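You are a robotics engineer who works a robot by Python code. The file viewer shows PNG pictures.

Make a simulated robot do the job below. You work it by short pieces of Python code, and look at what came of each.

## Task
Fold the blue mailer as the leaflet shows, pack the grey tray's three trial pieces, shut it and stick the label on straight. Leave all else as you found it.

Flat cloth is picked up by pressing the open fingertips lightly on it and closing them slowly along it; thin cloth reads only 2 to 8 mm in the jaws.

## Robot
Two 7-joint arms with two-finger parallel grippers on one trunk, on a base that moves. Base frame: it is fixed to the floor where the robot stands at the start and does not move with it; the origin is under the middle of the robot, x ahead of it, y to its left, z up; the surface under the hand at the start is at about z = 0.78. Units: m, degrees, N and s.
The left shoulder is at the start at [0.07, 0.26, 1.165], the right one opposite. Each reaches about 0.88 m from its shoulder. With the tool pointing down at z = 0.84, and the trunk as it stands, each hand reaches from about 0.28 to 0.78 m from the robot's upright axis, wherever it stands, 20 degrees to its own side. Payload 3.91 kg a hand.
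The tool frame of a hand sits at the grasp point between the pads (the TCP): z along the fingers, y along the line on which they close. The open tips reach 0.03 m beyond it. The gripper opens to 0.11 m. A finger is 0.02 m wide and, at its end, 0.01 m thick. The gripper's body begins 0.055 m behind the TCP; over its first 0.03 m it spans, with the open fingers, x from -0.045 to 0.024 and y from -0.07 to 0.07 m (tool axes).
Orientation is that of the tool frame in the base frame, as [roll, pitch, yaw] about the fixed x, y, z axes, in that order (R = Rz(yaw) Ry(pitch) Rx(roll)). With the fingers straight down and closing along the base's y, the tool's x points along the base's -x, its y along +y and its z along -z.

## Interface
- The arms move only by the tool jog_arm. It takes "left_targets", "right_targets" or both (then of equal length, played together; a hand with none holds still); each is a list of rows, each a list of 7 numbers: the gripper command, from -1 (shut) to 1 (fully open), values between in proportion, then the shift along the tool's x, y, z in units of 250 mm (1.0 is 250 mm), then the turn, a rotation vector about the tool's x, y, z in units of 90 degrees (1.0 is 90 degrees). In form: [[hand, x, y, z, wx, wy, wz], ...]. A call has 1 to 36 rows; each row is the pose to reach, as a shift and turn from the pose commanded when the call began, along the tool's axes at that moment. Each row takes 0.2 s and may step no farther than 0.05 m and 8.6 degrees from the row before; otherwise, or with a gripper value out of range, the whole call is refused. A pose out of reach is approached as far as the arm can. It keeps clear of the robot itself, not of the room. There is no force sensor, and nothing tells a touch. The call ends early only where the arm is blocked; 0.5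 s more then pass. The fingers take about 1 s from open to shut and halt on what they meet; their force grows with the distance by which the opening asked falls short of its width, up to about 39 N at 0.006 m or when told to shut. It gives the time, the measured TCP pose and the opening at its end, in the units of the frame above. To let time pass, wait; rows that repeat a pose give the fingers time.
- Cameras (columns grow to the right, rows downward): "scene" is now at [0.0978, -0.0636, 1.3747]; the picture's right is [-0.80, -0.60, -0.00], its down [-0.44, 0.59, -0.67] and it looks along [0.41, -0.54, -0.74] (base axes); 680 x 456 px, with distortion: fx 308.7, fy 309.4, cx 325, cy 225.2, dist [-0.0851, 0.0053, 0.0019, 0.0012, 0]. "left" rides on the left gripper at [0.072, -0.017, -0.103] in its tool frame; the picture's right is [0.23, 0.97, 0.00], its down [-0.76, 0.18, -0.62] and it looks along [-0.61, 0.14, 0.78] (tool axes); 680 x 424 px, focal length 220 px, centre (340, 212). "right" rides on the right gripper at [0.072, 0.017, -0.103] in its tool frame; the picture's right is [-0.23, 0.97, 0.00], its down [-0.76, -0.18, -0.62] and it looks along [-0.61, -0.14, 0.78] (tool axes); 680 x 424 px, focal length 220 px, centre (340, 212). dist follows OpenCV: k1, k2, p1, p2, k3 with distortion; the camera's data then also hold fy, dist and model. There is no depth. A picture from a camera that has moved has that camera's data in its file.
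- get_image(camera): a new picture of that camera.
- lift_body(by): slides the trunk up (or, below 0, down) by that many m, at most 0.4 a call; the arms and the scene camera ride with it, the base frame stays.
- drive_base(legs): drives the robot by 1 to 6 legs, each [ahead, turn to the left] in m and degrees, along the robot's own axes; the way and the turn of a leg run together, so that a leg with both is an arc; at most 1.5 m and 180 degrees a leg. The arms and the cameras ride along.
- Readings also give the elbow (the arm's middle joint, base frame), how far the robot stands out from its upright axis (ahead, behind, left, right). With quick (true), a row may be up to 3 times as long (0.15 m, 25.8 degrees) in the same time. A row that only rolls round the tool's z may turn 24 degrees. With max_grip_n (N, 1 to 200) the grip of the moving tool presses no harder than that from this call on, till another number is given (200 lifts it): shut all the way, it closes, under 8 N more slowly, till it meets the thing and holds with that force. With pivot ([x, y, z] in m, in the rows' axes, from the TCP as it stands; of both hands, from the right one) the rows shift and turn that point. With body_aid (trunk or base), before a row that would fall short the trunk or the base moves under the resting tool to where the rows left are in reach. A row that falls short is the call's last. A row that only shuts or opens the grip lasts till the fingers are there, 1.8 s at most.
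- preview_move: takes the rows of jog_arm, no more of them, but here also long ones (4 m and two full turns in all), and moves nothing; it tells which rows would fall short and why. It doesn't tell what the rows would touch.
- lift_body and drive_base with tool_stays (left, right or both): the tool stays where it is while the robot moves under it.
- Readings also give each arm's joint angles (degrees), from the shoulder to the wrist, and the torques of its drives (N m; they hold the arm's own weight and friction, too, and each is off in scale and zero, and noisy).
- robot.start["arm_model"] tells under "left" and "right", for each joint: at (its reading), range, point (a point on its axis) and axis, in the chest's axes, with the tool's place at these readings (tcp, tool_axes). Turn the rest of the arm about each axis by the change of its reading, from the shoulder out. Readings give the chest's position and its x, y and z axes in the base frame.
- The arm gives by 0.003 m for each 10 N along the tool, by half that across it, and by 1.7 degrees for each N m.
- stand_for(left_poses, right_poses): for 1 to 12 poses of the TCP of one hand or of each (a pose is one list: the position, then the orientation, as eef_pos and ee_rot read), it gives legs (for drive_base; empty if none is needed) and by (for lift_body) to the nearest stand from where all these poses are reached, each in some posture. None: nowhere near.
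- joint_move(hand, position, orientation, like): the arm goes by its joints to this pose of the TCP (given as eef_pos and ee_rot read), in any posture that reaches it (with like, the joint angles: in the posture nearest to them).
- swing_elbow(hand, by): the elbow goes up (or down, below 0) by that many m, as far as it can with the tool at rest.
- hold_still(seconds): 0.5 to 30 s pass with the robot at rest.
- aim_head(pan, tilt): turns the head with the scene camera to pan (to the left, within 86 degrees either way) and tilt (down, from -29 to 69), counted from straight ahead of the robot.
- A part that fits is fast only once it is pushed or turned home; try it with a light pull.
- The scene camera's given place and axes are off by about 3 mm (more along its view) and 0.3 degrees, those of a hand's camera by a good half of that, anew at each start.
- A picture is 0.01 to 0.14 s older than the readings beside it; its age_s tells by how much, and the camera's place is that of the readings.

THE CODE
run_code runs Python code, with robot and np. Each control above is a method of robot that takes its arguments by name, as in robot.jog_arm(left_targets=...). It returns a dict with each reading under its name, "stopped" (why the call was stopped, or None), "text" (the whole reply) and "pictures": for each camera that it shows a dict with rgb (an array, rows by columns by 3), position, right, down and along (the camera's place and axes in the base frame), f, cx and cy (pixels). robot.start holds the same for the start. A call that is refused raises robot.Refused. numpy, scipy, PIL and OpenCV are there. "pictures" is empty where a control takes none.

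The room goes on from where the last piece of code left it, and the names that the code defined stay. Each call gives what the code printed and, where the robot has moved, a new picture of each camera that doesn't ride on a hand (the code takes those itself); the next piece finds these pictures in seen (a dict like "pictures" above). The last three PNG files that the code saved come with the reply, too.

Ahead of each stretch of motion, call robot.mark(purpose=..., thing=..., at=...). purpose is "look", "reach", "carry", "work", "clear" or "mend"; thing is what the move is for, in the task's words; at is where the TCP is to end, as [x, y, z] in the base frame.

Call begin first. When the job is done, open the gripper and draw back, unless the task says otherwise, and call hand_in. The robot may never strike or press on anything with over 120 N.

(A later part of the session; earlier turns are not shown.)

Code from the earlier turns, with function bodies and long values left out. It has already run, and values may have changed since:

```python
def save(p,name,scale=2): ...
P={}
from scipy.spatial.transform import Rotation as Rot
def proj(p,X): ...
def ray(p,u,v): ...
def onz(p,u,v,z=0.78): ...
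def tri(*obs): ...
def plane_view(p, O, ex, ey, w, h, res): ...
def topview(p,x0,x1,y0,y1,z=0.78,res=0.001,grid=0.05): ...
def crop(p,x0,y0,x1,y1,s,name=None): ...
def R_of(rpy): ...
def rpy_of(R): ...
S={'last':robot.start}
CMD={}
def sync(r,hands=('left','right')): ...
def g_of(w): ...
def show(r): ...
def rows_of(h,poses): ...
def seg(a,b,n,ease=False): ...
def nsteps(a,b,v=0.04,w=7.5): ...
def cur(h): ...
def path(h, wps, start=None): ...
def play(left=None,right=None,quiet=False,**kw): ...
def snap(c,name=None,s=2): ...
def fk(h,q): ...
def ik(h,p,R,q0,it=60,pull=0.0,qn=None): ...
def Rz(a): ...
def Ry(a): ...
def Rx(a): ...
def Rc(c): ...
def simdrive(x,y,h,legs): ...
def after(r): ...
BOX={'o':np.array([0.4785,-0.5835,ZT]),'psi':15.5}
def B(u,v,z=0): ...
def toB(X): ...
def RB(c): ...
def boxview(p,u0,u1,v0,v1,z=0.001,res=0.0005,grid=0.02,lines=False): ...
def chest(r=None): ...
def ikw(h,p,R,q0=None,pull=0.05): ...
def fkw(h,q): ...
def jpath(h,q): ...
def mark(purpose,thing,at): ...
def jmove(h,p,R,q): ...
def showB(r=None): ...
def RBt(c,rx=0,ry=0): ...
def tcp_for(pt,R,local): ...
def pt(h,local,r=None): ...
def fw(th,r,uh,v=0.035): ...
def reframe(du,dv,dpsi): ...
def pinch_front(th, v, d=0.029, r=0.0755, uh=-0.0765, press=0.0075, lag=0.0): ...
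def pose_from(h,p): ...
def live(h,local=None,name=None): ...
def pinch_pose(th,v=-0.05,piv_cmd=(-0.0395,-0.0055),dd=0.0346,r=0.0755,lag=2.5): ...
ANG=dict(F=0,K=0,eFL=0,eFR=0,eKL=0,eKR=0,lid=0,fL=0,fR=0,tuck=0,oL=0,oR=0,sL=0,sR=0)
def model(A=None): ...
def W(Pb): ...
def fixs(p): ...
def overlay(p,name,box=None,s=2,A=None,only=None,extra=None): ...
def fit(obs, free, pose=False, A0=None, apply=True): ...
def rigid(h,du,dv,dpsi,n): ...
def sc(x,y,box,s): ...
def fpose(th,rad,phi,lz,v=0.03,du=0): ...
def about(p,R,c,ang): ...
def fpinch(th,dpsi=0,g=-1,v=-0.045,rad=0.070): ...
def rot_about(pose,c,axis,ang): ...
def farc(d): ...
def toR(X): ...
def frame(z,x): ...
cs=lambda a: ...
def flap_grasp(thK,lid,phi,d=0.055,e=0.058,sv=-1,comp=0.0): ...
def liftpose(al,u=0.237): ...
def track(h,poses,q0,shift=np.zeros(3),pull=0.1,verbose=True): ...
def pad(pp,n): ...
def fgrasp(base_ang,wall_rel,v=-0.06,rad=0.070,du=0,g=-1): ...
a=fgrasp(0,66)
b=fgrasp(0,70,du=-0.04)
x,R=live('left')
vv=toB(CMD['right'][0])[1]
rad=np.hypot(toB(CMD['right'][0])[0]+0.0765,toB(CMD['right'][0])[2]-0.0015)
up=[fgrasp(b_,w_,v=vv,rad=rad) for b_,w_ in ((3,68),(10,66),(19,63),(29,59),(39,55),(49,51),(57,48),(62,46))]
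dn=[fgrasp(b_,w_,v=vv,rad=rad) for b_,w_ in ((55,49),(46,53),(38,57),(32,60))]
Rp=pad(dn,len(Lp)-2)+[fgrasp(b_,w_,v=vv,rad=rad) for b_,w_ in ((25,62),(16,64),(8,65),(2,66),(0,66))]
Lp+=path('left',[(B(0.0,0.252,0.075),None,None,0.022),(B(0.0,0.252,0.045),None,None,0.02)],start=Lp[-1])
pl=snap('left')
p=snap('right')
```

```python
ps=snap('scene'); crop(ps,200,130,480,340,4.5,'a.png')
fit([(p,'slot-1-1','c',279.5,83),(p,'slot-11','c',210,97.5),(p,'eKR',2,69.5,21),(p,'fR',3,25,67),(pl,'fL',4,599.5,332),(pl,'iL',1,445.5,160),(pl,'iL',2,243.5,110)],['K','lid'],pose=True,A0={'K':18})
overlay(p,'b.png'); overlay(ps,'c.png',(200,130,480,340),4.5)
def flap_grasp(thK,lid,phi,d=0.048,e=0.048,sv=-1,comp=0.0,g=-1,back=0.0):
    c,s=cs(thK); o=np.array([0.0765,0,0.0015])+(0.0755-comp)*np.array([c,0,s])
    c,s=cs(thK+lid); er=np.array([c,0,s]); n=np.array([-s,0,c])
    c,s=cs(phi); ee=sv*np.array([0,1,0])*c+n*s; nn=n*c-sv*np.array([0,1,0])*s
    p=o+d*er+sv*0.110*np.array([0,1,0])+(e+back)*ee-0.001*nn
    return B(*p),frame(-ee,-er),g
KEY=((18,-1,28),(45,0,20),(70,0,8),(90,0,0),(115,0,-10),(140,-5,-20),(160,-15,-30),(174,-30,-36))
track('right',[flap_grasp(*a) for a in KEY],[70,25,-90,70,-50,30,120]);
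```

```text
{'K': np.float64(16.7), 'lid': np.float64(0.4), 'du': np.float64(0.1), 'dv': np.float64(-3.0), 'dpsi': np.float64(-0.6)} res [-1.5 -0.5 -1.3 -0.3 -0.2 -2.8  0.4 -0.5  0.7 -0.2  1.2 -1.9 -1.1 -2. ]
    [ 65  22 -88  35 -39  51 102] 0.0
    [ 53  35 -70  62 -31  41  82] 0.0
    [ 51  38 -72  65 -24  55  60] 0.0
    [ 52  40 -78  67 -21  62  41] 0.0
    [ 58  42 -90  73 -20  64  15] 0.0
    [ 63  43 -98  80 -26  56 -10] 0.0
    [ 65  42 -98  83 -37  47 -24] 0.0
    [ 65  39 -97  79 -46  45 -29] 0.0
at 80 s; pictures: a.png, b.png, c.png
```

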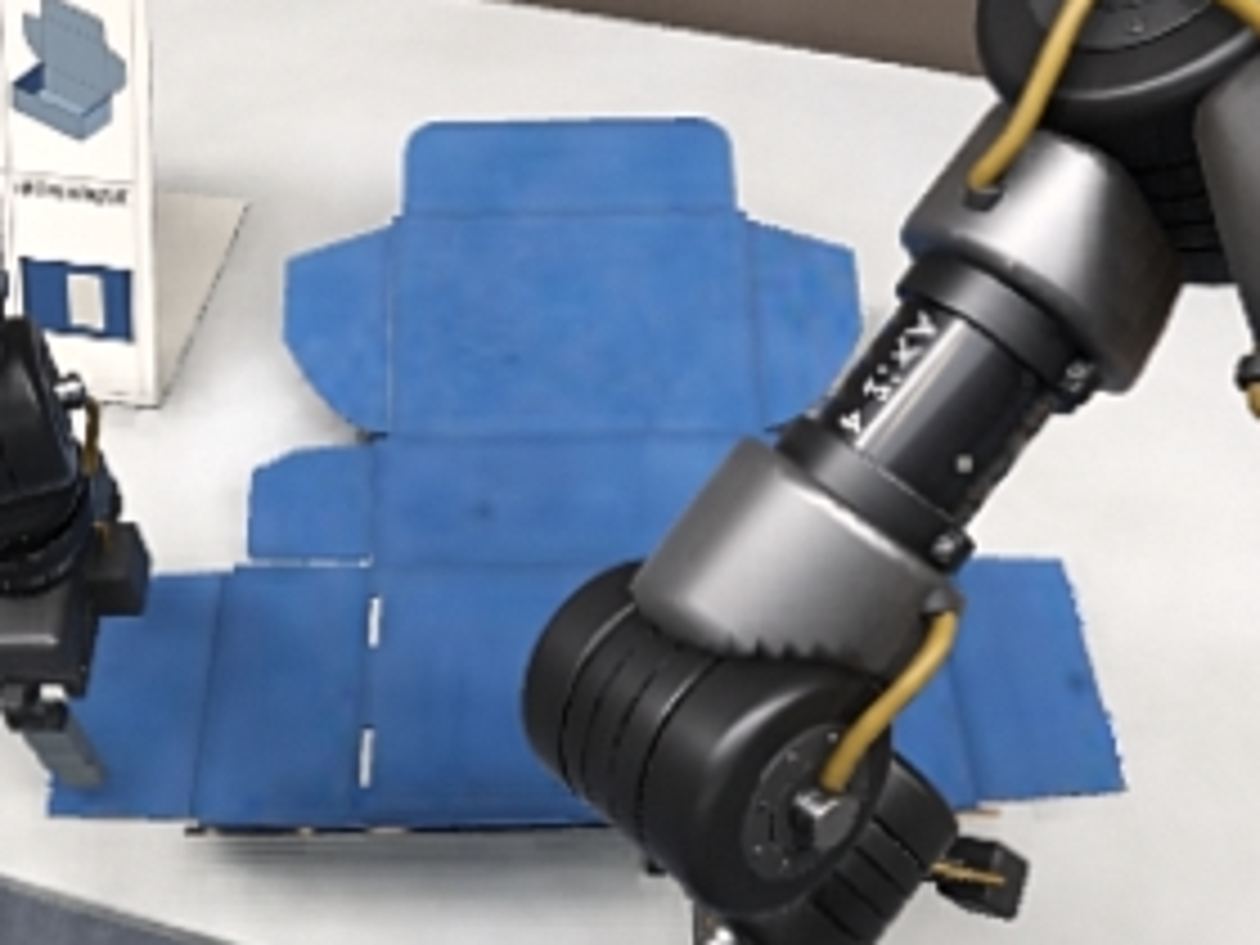

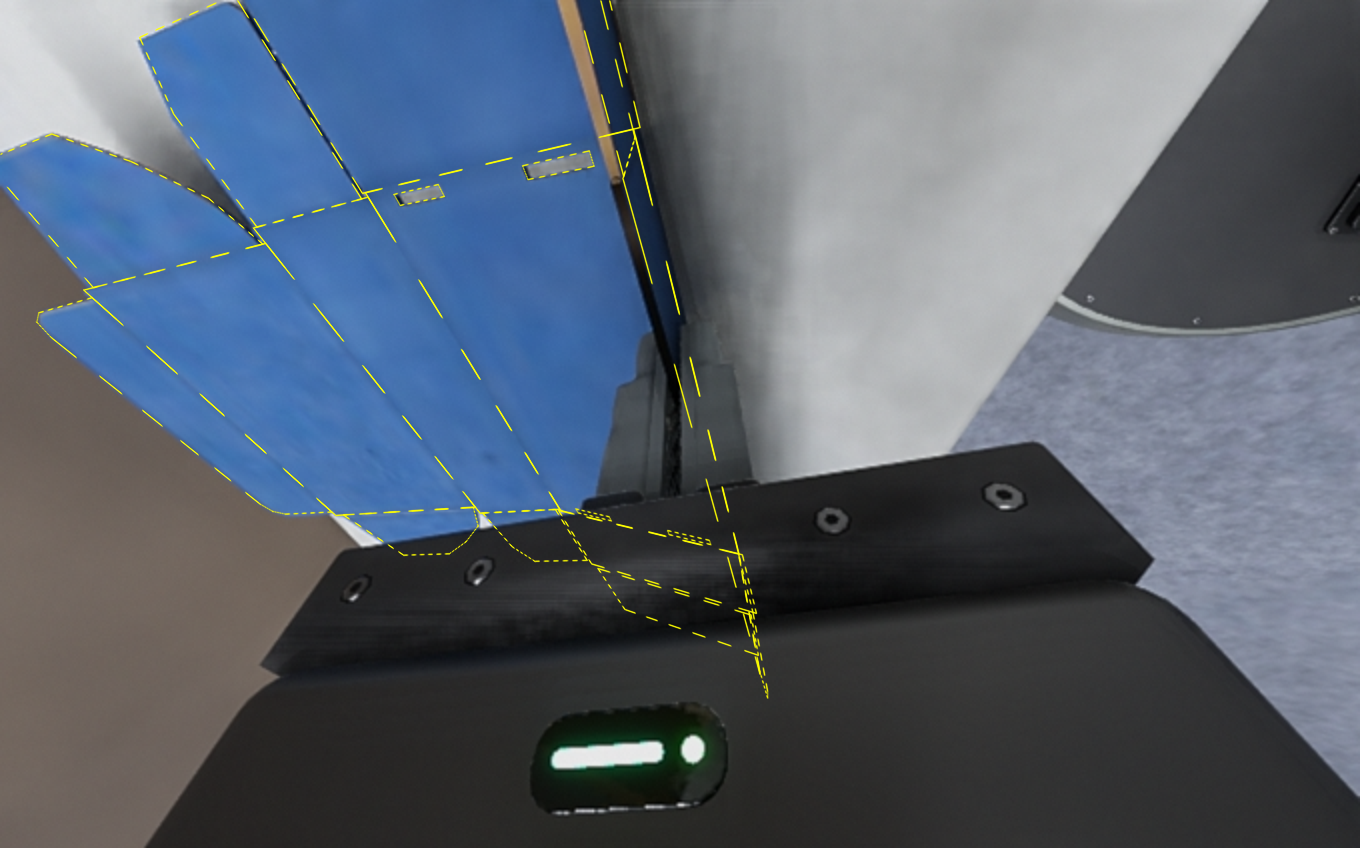

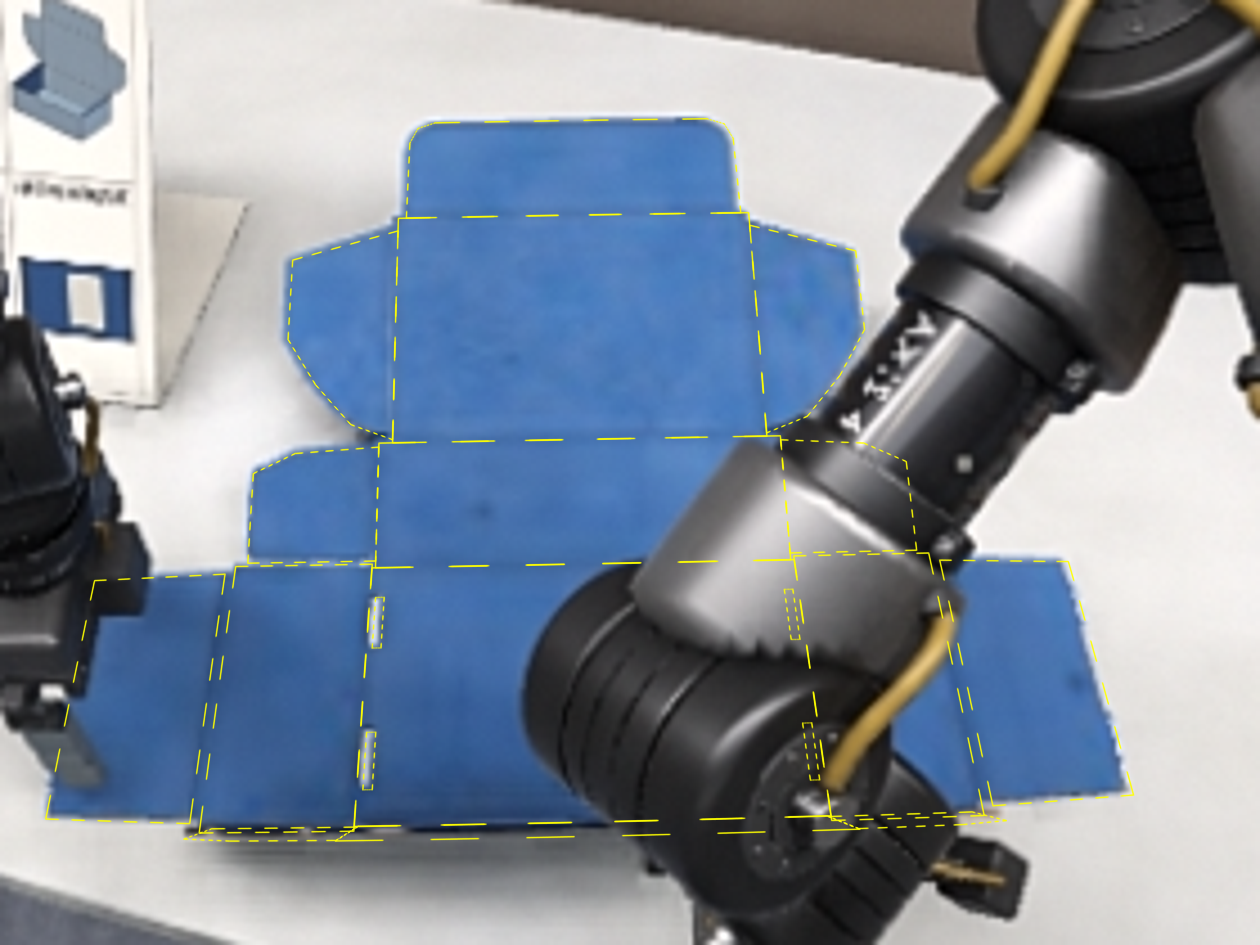

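```python
def smooth(pp,k=1):
    # round the corners of a pose list, ends fixed
    for _ in range(k):
        out=[pp[0]]
        for a,b,c in zip(pp[:-2],pp[1:-1],pp[2:]):
            w=(Rot.from_matrix(a[1]@b[1].T).as_rotvec()+Rot.from_matrix(c[1]@b[1].T).as_rotvec())/4
            out.append(((a[0]+2*b[0]+c[0])/4,Rot.from_rotvec(w).as_matrix()@b[1],b[2]))
        pp=out+[pp[-1]]
    return pp
def slerp(R0,R1,t): return Rot.from_rotvec(Rot.from_matrix(R1@R0.T).as_rotvec()*t).as_matrix()@R0
x,R=live('left'); CMD['left']=(x,R)
Lp=path('left',[(B(0.0,0.254,0.036),RB(90),None,0.012),(B(0.0,0.254,0.0235),None,None,0.007)])
p0,R0,_=cur('right')
pre=flap_grasp(17,0,28,back=0.055,g=g_of(0.068)); gr=flap_grasp(17,0,28,g=g_of(0.068))
Rp=[cur('right')]*2+[(p0,R0,g_of(0.02)),(p0-0.008*R0[:,2],R0,g_of(0.035))]
Rp+=smooth([Rp[-1]]+path('right',[(p0-0.06*R0[:,2]+[0,0,0.012],slerp(R0,pre[1],0.1),g_of(0.045),0.035),(B(0.10,-0.215,0.115),slerp(R0,pre[1],0.8),g_of(0.068),0.04),(*pre,0.035)],start=Rp[-1]))[1:]
Rp+=path('right',[(*flap_grasp(17,0,28,back=0.02,g=g_of(0.068)),0.02)],start=Rp[-1])
print(len(Rp),robot.preview_move(right_targets=rows_of('right',Rp))['text'])
mark("reach","lid flap of the blue mailer",gr[0])
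r=play(left=Lp,right=Rp)
p=snap('right'); P['r21']=p; overlay(p,'a.png'); live('right'); live('left')
```

```text
live left tcp [ -2.3 254.3  47.1] err [ 0.4 -0.7  2.1] [ 0.2 -0.1 -0.1] 
22 every row is in reach
t 86.0 stopped None
  left [0.3562, -0.3827, 0.8128] [180.0, -0.1, 104.8] w 0.0999 err mm [-0.7  0.9  9.3] deg [0.1 0.  0.1]
     q [81.9, 31.9, -114.0, 101.6, -63.5, -12.1, 69.8] tq [15.86, -1.31, 2.99, -0.36, 1.3, -1.14, 0.06] elb [0.2461, -0.2083, 1.182]
  right [0.6422, -0.7484, 0.8391] [117.6, 16.5, -165.6] w 0.0676 err mm [-1.9 -1.2 -8.2] deg [ 0.2  0.6 -0.2]
     q [65.4, 25.3, -96.6, 40.3, -25.0, 54.0, 114.0] tq [28.23, 0.85, 5.89, 0.26, 0.91, 0.75, -0.05] elb [0.4284, -1.0141, 1.0945]
  base [-0.0446, -0.7253, 13.4] chest [-0.0459, -0.7257, 1.2453] out [0.701, 0.284, 0.512, 0.46]
  live right tcp [ 180.9 -172.8   59.5] err [-4.7 -2.2 -7.8] [0.3 0.6 0. ] 
  live left tcp [-1.000e-01  2.566e+02  3.290e+01] err [-0.1  2.6  9.4] [-0.  -0.   0.1]
at 86 s; pictures: scene, a.png
```

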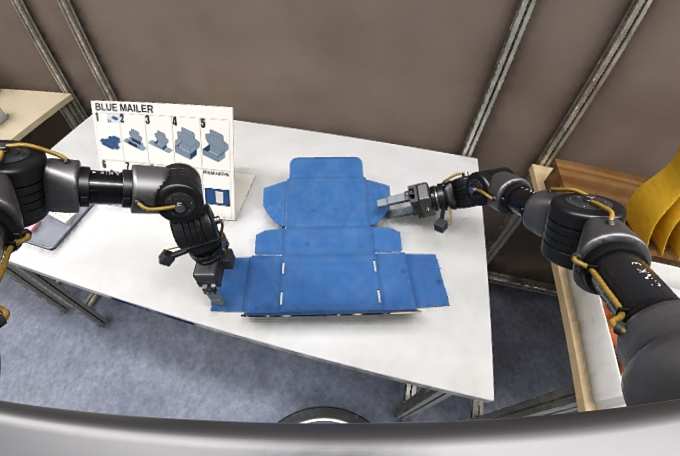

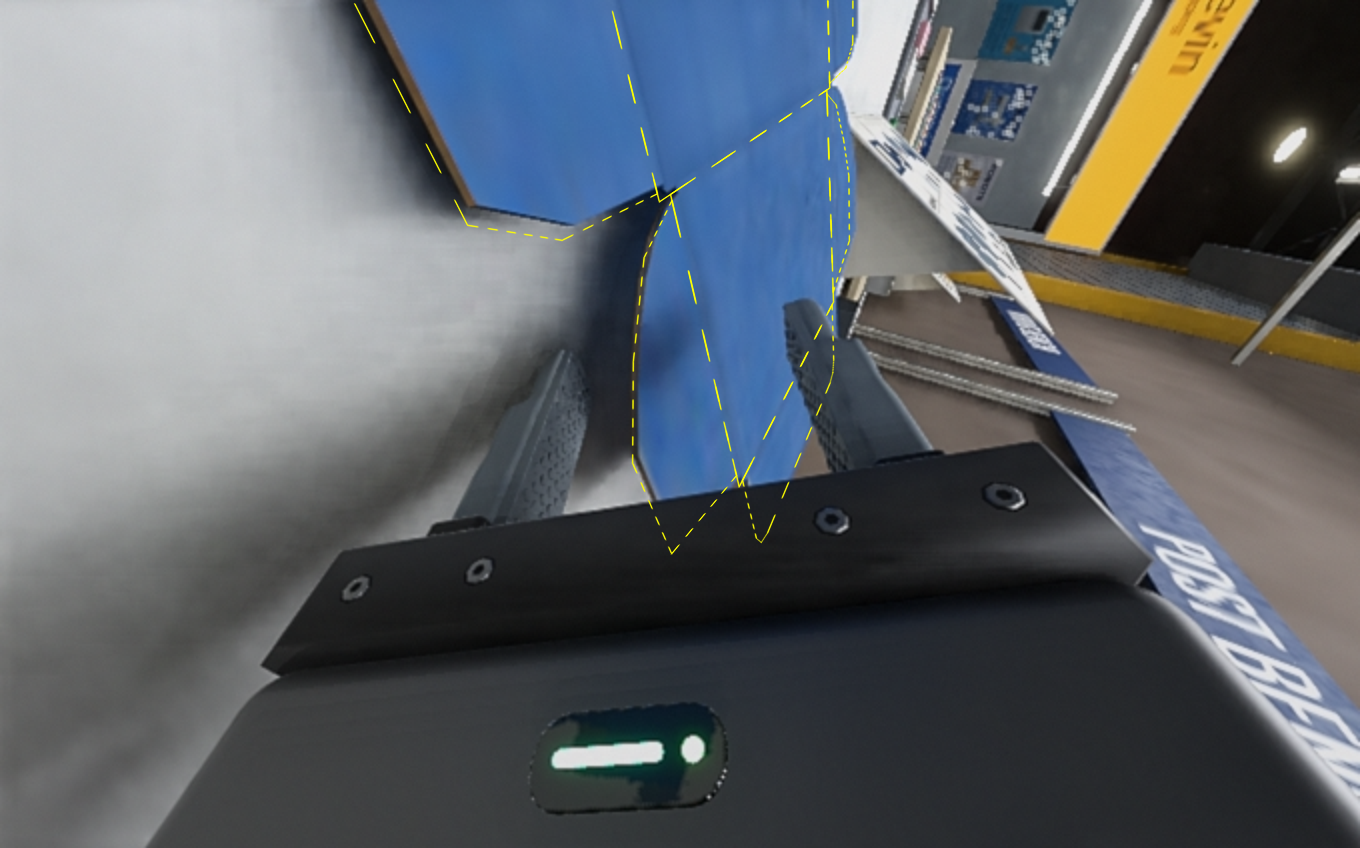

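```python
def resync(h):
    x,R=pose_from(h,snap(h)); CMD[h]=(x,R)
resync('right')
def keyinterp(KEY,th):
    K=np.array(KEY,float); return [th]+[np.interp(th,K[:,0],K[:,i]) for i in range(1,K.shape[1])]
KEY=((17,0,28),(45,0,20),(70,0,8),(90,0,0),(115,0,-10),(140,-5,-20),(160,-15,-30),(174,-28,-36))
gr=flap_grasp(17,0,28)
Rp=path('right',[(*flap_grasp(17,0,28,back=0.004,g=g_of(0.062)),0.01),(gr[0],gr[1],g_of(0.045))])+[gr]*4
mark("reach","lid flap of the blue mailer",gr[0])
r=play(right=Rp); p=snap('right'); overlay(p,'a.png',A={'fR':28}); live('right')
```

```text
t 88.4 stopped None
  left [0.3565, -0.3828, 0.8128] [-180.0, 0.0, 104.9] w 0.0999 err mm [-0.4  0.8  9.3] deg [-0.   0.   0.2]
     q [81.9, 31.9, -114.0, 101.6, -63.4, -12.1, 69.9] tq [14.93, -1.38, 2.6, -1.47, 1.11, -0.87, -0.09] elb [0.2461, -0.2083, 1.182]
  right [0.6429, -0.7258, 0.8383] [117.6, 16.8, -165.7] w 0.0022 err mm [ 0.6  3.6 -0. ] deg [ 0.3  0.3 -0.3]
     q [65.4, 22.2, -96.4, 37.7, -24.8, 53.6, 114.3] tq [30.58, 1.68, 6.21, -0.38, 1.15, 0.12, -0.22] elb [0.4326, -0.9954, 1.0931]
  base [-0.0446, -0.7253, 13.4] chest [-0.0461, -0.7257, 1.2453] out [0.709, 0.284, 0.512, 0.441]
  live right tcp [ 191.3 -149.6   58.5] err [3.  3.2 0.2] [ 0.4  0.2 -0.1]
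at 88 s; pictures: scene, a.png
```

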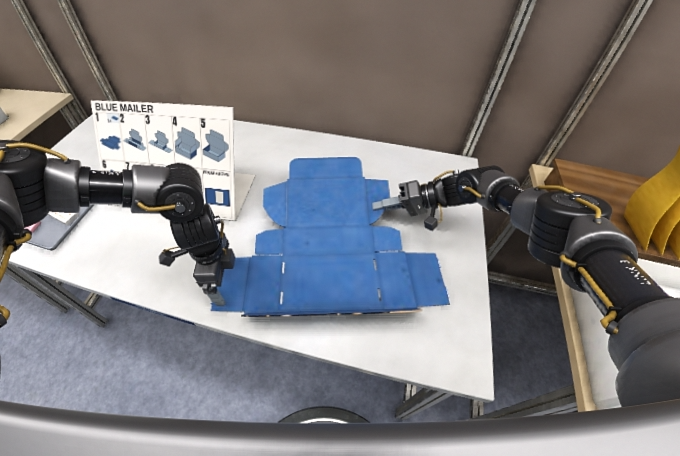

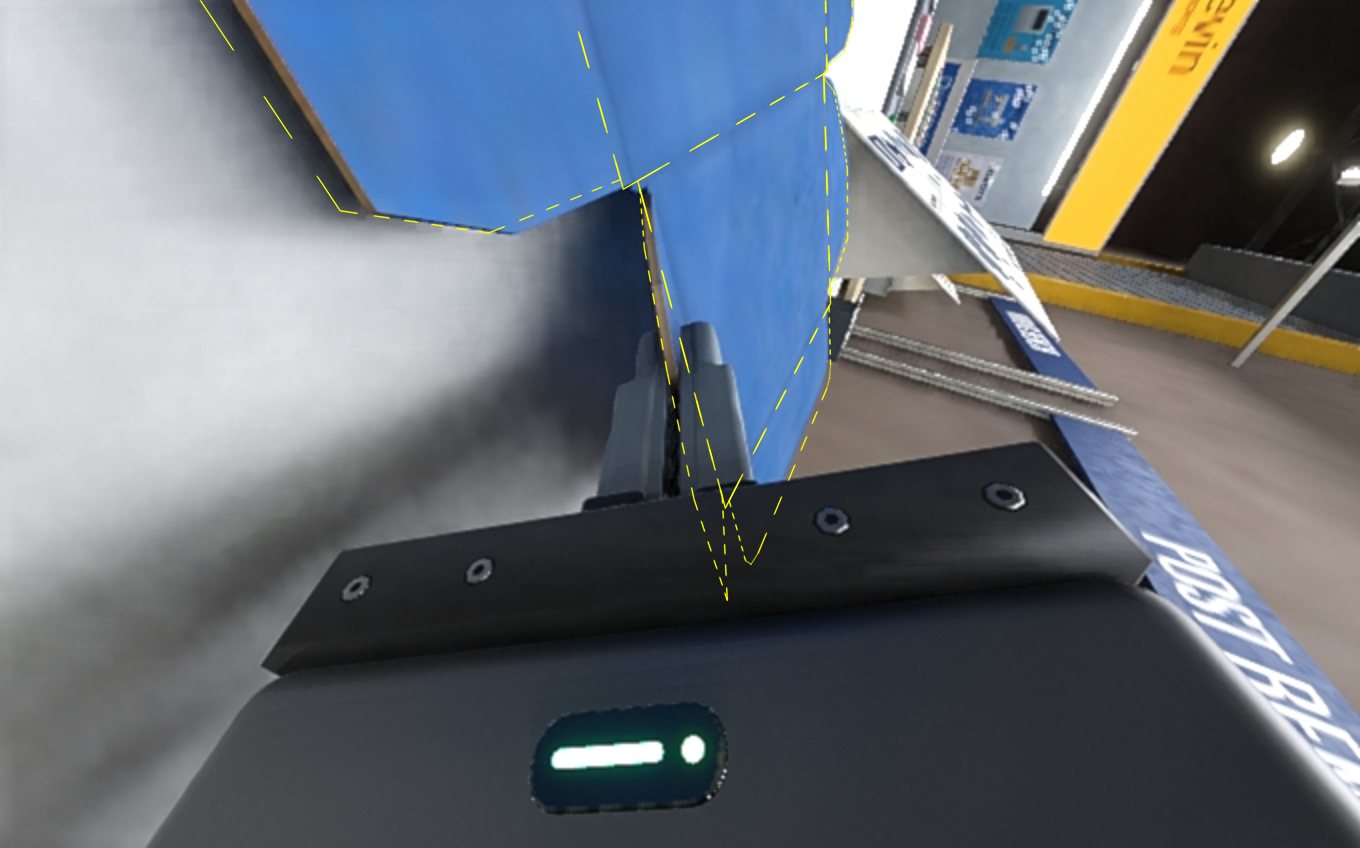

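```python
resync('right')
def kpose(th,comp=None,**kw):
    t,l,ph=keyinterp(KEY,th)
    if comp is None: comp=np.interp(th,[17,50,130,174],[0,0.001,0.001,0])
    return flap_grasp(t,l,ph,d=0.051,e=0.0455,comp=comp,**kw)
Rp=[kpose(t) for t in np.linspace(17,120,17)[1:]]
print(robot.preview_move(right_targets=rows_of('right',Rp+[kpose(t) for t in np.linspace(120,174,9)[1:]]))['text'])
mark("work","back wall of the blue mailer",Rp[-1][0])
r=play(right=Rp); A=dict(K=120,lid=-1,fR=-12); p=snap('right'); overlay(p,'a.png',A=A); live('right')
ps=snap('scene'); overlay(ps,'c.png',(200,130,480,340),4.5,A=A)
```

```text
every row is in reach
t 92.2 stopped None
  left [0.3599, -0.3838, 0.8136] [180.0, 0.0, 104.2] w 0.0999 err mm [ 3.  -0.2 10.1] deg [-0.   0.  -0.5]
     q [81.7, 31.7, -114.2, 101.2, -63.1, -12.1, 68.8] tq [14.53, 0.95, 1.67, -1.1, 0.77, -0.69, 0.43] elb [0.2464, -0.2072, 1.1838]
  right [0.4819, -0.7747, 0.895] [-100.4, 60.5, 16.1] w 0.0022 err mm [-1.5 -2.2 -0.7] deg [ 0.9 -0.3  0. ]
     q [65.6, 40.8, -114.1, 74.2, 14.8, 64.0, 32.0] tq [20.87, 2.54, 4.87, 1.25, 0.4, -0.37, 0.17] elb [0.3999, -1.1192, 1.109]
  base [-0.0446, -0.7253, 13.4] chest [-0.0455, -0.7253, 1.2469] out [0.597, 0.284, 0.511, 0.566]
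  live right tcp [  21.9 -157.7  114.7] err [-1.7 -3.4 -1. ] [ 0.6 -0.6 -0.1]
at 92 s; pictures: scene, a.png, c.png
```

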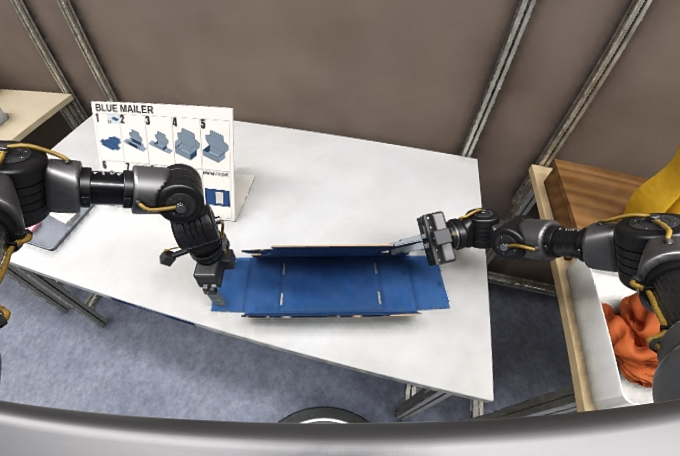

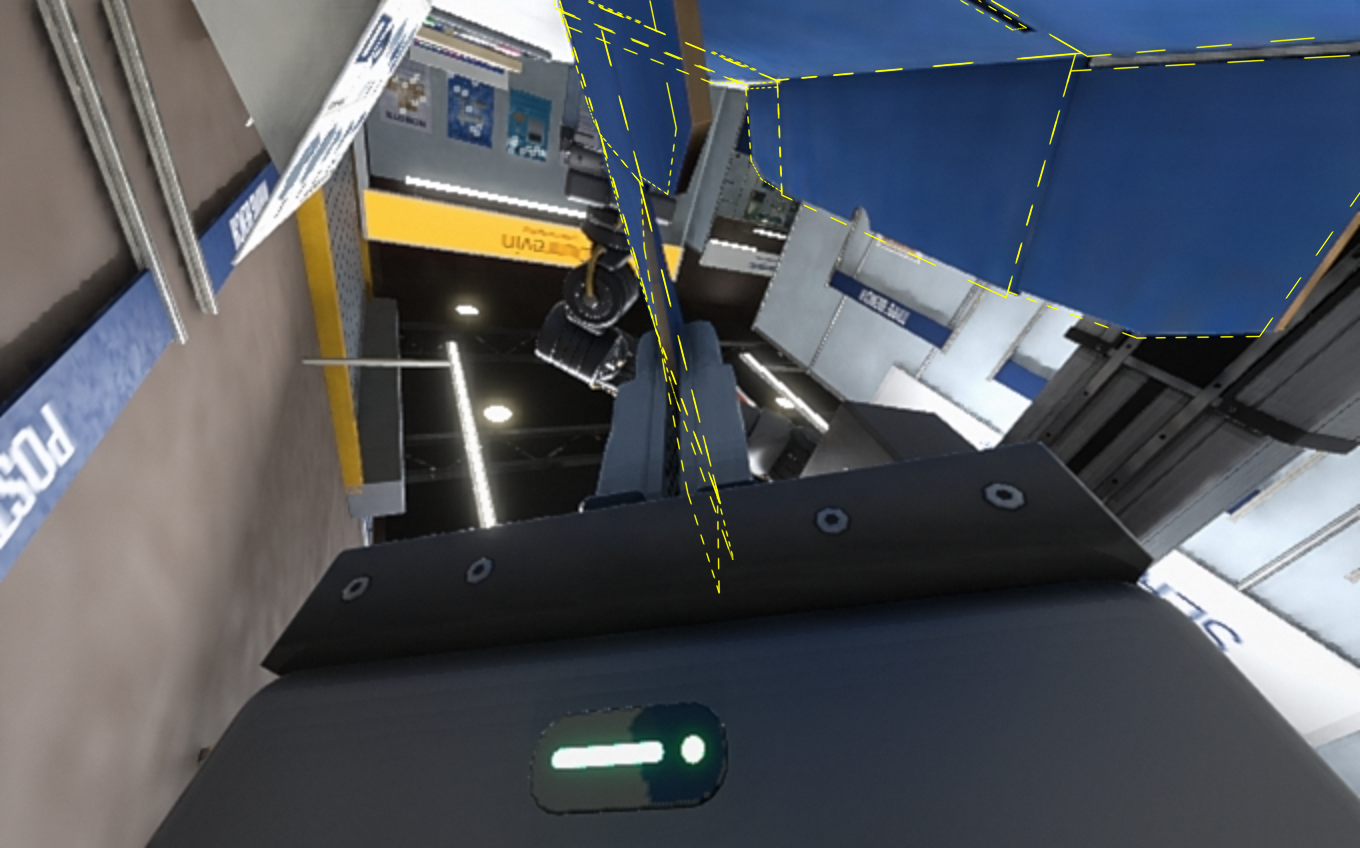

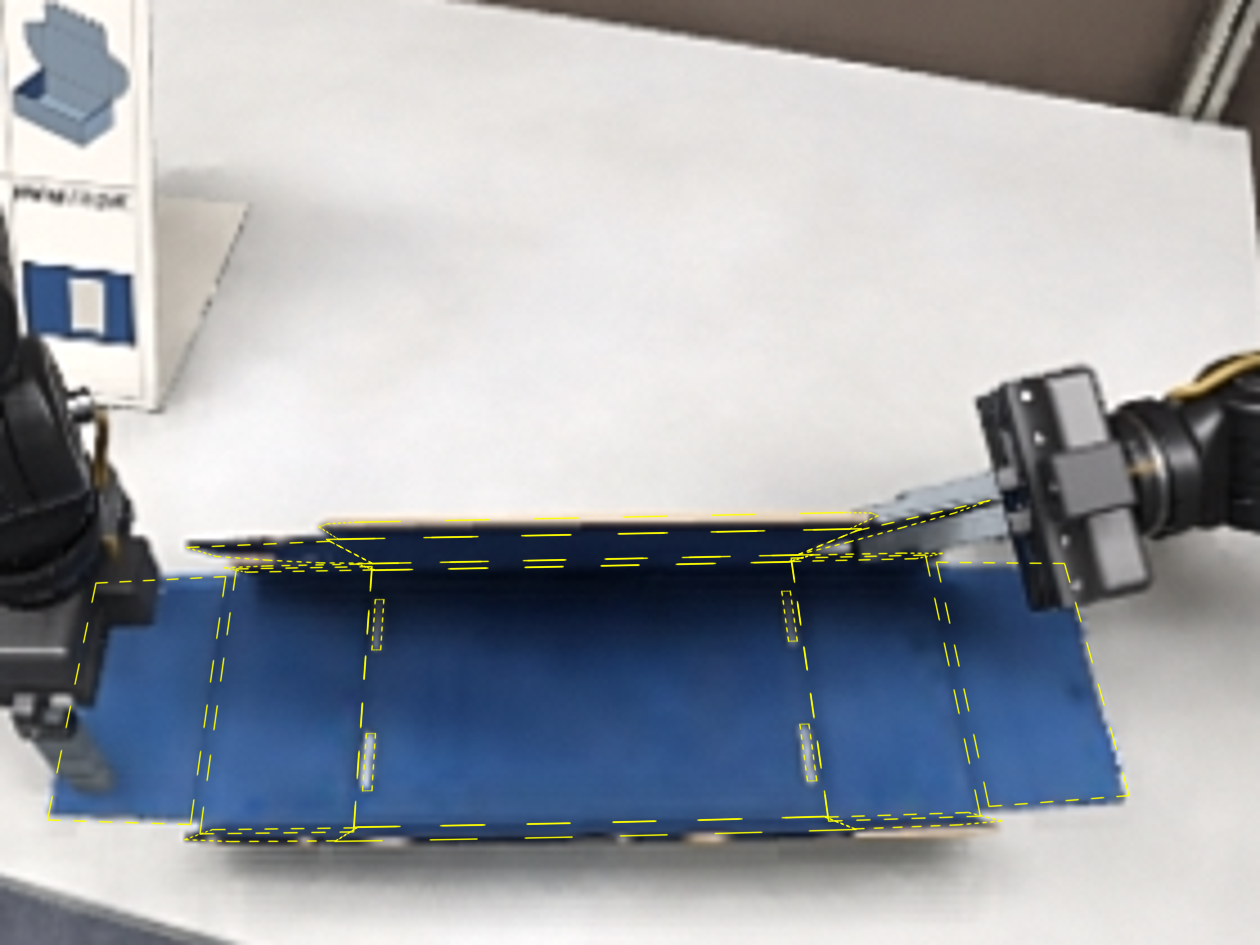

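```python
def boxpts(x0,x1,y0,y1,z0,z1,st=0.008):
    g=[np.linspace(a,b,max(2,int(np.ceil((b-a)/st))+1)) for a,b in ((x0,x1),(y0,y1),(z0,z1))]
    X=np.stack(np.meshgrid(*g,indexing='ij'),-1)
    m=np.zeros(X.shape[:3],bool); m[[0,-1]]=True; m[:,[0,-1]]=True; m[:,:,[0,-1]]=True
    return X[m]
def hand_pts(h,w):
    sg=1 if h=='right' else -1; D={}
    for nm,s in (('f+',1),('f-',-1)):
        A=np.vstack([boxpts(-0.01,0.01,w/2,w/2+0.009,0.005,0.03,0.005),boxpts(-0.01,0.01,w/2,w/2+0.017,-0.055,0.005,0.006)]); D[nm]=A*[1,s,1]
    D['body']=np.vstack([boxpts(-0.024,0.024,-max(0.07,w/2+0.025),max(0.07,w/2+0.025),-0.075,-0.055),boxpts(-0.024,0.024,-0.07,0.07,-0.12,-0.075),boxpts(-0.047,-0.024,-0.025,0.025,-0.115,-0.06)])
    D['cam']=np.vstack([boxpts(0.058,0.098,-0.022,0.022,-0.135,-0.095)+[0,sg*0.019,0],boxpts(0.03,0.07,-0.01,0.01,-0.15,-0.125)+[0,sg*0.01,0]])
    a=np.linspace(0,2*np.pi,24,endpoint=False)
    D['wrist']=np.array([[r_*np.cos(t),r_*np.sin(t),z] for z,r_ in ((-0.125,0.037),(-0.135,0.04),(-0.15,0.048),(-0.17,0.052),(-0.19,0.058),(-0.21,0.058),(-0.23,0.05)) for t in a])
    return D
def dist_poly(X,poly):
    o=poly[0]; n=np.cross(poly[1]-o,poly[2]-o); n/=np.linalg.norm(n); d=(X-o)@n; Y=X-d[:,None]*n
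    ins=np.ones(len(X),bool); de=np.full(len(X),9.0); c=poly.mean(0)
    for i in range(len(poly)):
        a,b=poly[i],poly[(i+1)%len(poly)]; t=np.clip((X-a)@(b-a)/((b-a)@(b-a)),0,1)
        de=np.minimum(de,np.linalg.norm(X-a-t[:,None]*(b-a),axis=1))
        m=np.cross(b-a,n); m*=np.sign((c-a)@m); ins&=((Y-a)@m>=0)
    return np.where(ins,np.abs(d),de)
LEAF=np.array([[0.540,-0.327,0.782],[0.694,-0.319,1.043],[0.659,0.095,1.043],[0.505,0.087,0.782]])
def clear(h,pose,A=None,thr=0.008,skip=(),w=None):
    p,R,g=pose; w=(g+1)/2*0.11 if w is None else w; M={k:v for k,v in model(A).items() if not k.startswith('slot')}
    M['leaflet']=(LEAF-BOX['o'])@Rz(BOX['psi']); out=[]
    for nm,X in hand_pts(h,w).items():
        Xb=(p+X@R.T-BOX['o'])@Rz(BOX['psi'])
        if Xb[:,2].min()<thr: out.append('%s/table %.0f'%(nm,Xb[:,2].min()*1000))
        for k,poly in M.items():
            if k in skip or (nm+'/'+k) in skip: continue
            d=dist_poly(Xb,poly).min()
            if d<thr: out.append('%s/%s %.0f'%(nm,k,d*1000))
    return out
for t in (140,160,167,174):
    _,l,ph=keyinterp(KEY,t); print(t,clear('right',kpose(t),dict(K=t,lid=l,fR=ph),thr=0.015,w=0.002), clear('left',cur('left'),dict(K=t,lid=l,fR=ph),thr=0.02))
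Rp=[kpose(t) for t in np.linspace(120,174,9)[1:]]
mark("work","back wall of the blue mailer",Rp[-1][0])
r=play(right=Rp); A=dict(K=174,lid=-28,fR=-36); p=snap('right'); overlay(p,'a.png',A=A); live('right')
ps=snap('scene'); overlay(ps,'c.png',(200,180,480,390),4.5,A=A)
```

```text
140 ['f+/fR 0', 'f-/fR 2'] ['f+/table -7', 'f+/iL 2', 'f-/table -7', 'f-/iL 2']
160 ['f+/fR 0', 'f-/fR 2'] ['f+/table -7', 'f+/iL 2', 'f-/table -7', 'f-/iL 2']
167 ['f+/fR 0', 'f-/fR 2'] ['f+/table -7', 'f+/iL 2', 'f-/table -7', 'f-/iL 2']
174 ['f+/fR 0', 'f-/fR 2'] ['f+/table -7', 'f+/iL 2', 'f-/table -7', 'f-/iL 2']
t 94.4 stopped None
  left [0.3598, -0.3838, 0.8136] [179.9, 0.0, 104.2] w 0.0999 err mm [ 2.9 -0.2 10.1] deg [ 0.  -0.1 -0.5]
     q [81.7, 31.6, -114.1, 100.7, -63.1, -11.8, 68.6] tq [13.33, 0.08, 1.17, 1.46, 0.35, 1.0, 0.4] elb [0.2457, -0.2078, 1.1864]
  right [0.4327, -0.781, 0.8525] [-122.5, 32.1, 16.3] w 0.0102 err mm [-1.1 -3.8 11.7] deg [ 3.3 -1.  -0.3]
     q [79.6, 37.6, -130.4, 86.3, -5.0, 47.9, -9.6] tq [12.34, -0.15, -2.04, -8.78, -1.66, -7.09, 1.08] elb [0.4301, -1.0933, 1.1708]
  base [-0.0447, -0.7253, 13.4] chest [-0.049, -0.725, 1.2463] out [0.574, 0.284, 0.511, 0.557]
  live right tcp [ -27.5 -150.5   69.1] err [-2.  -4.2  8.3] [ 2.2 -1.4  0.4]
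at 97 s; pictures: scene, a.png, c.png
```

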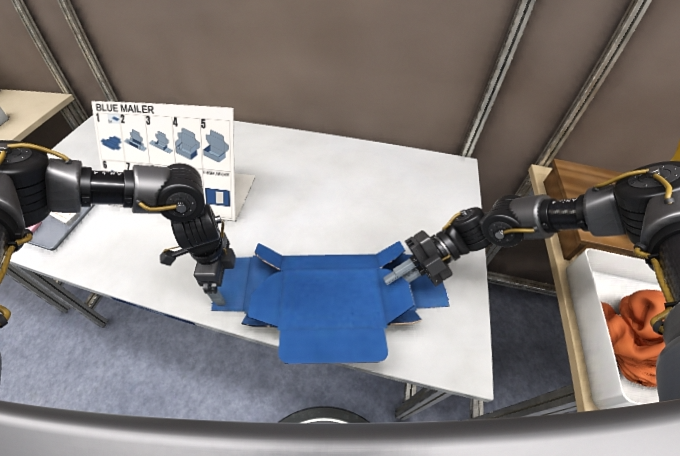

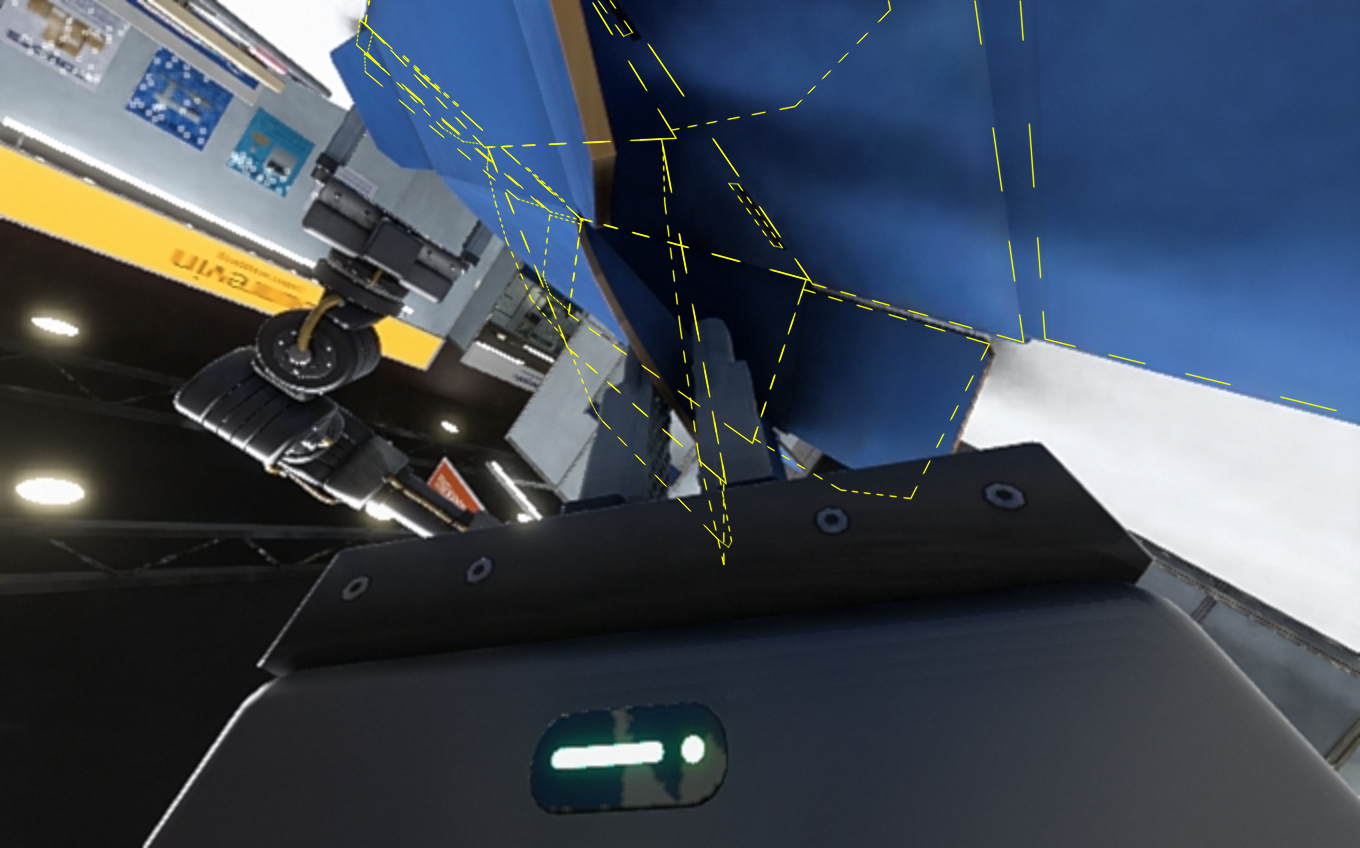

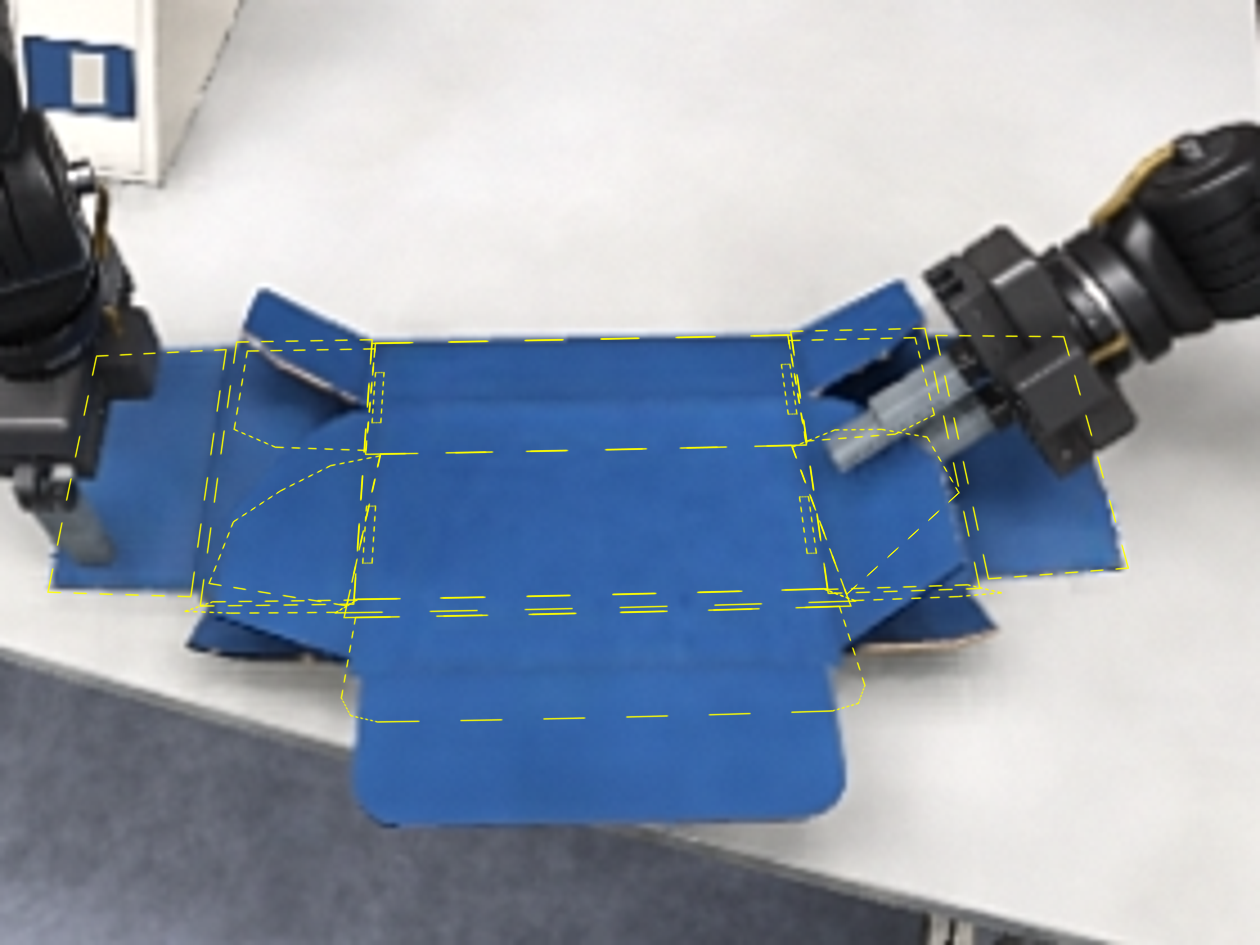

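```python
bx=(200,180,480,390)
A0=dict(K=150,lid=10,eKL=-30,eKR=-30,F=45,fR=-20)
obs=[(ps,'eKL',1,*sc(263,289,bx,4.5)),(ps,'eKL',2,*sc(243,333,bx,4.5)),(ps,'eKR',1,*sc(903,280,bx,4.5)),(ps,'K',1,*sc(366,404,bx,4.5)),(ps,'K',2,*sc(812,395,bx,4.5)),
(ps,'lid',1,*sc(350,675,bx,4.5)),(ps,'lid',2,*sc(843,662,bx,4.5)),(ps,'eFL',2,*sc(189,647,bx,4.5)),(ps,'eFR',2,*sc(999,627,bx,4.5)),(p,'K',2,291,111),(p,'eKR',2,303,75),(ps,'fR',4,*sc(968,563,bx,4.5))]
A1=dict(ANG); fit(obs,['K','lid','eKL','eKR','F','fR'],A0=A0); A=dict(ANG); ANG.update(A1)
overlay(p,'a.png',A=A); overlay(ps,'c.png',bx,4.5,A=A); pl=snap('left'); overlay(pl,'b.png',A=A)
```

```text
{'K': np.float64(146.4), 'lid': np.float64(27.2), 'eKL': np.float64(-29.2), 'eKR': np.float64(-15.3), 'F': np.float64(46.8), 'fR': np.float64(-31.2)} res [-1.1  0.1 -1.  -1.2  2.3  5.3 -1.4 -0.4  0.1 -0.5  0.4 -0.4 -0.1 -0.1
 -0.7 -0.1  0.7  0.2 -3.1 -6.8  0.2  2.6 -0.3  0.2]
at 99 s; pictures: a.png, c.png, b.png
```

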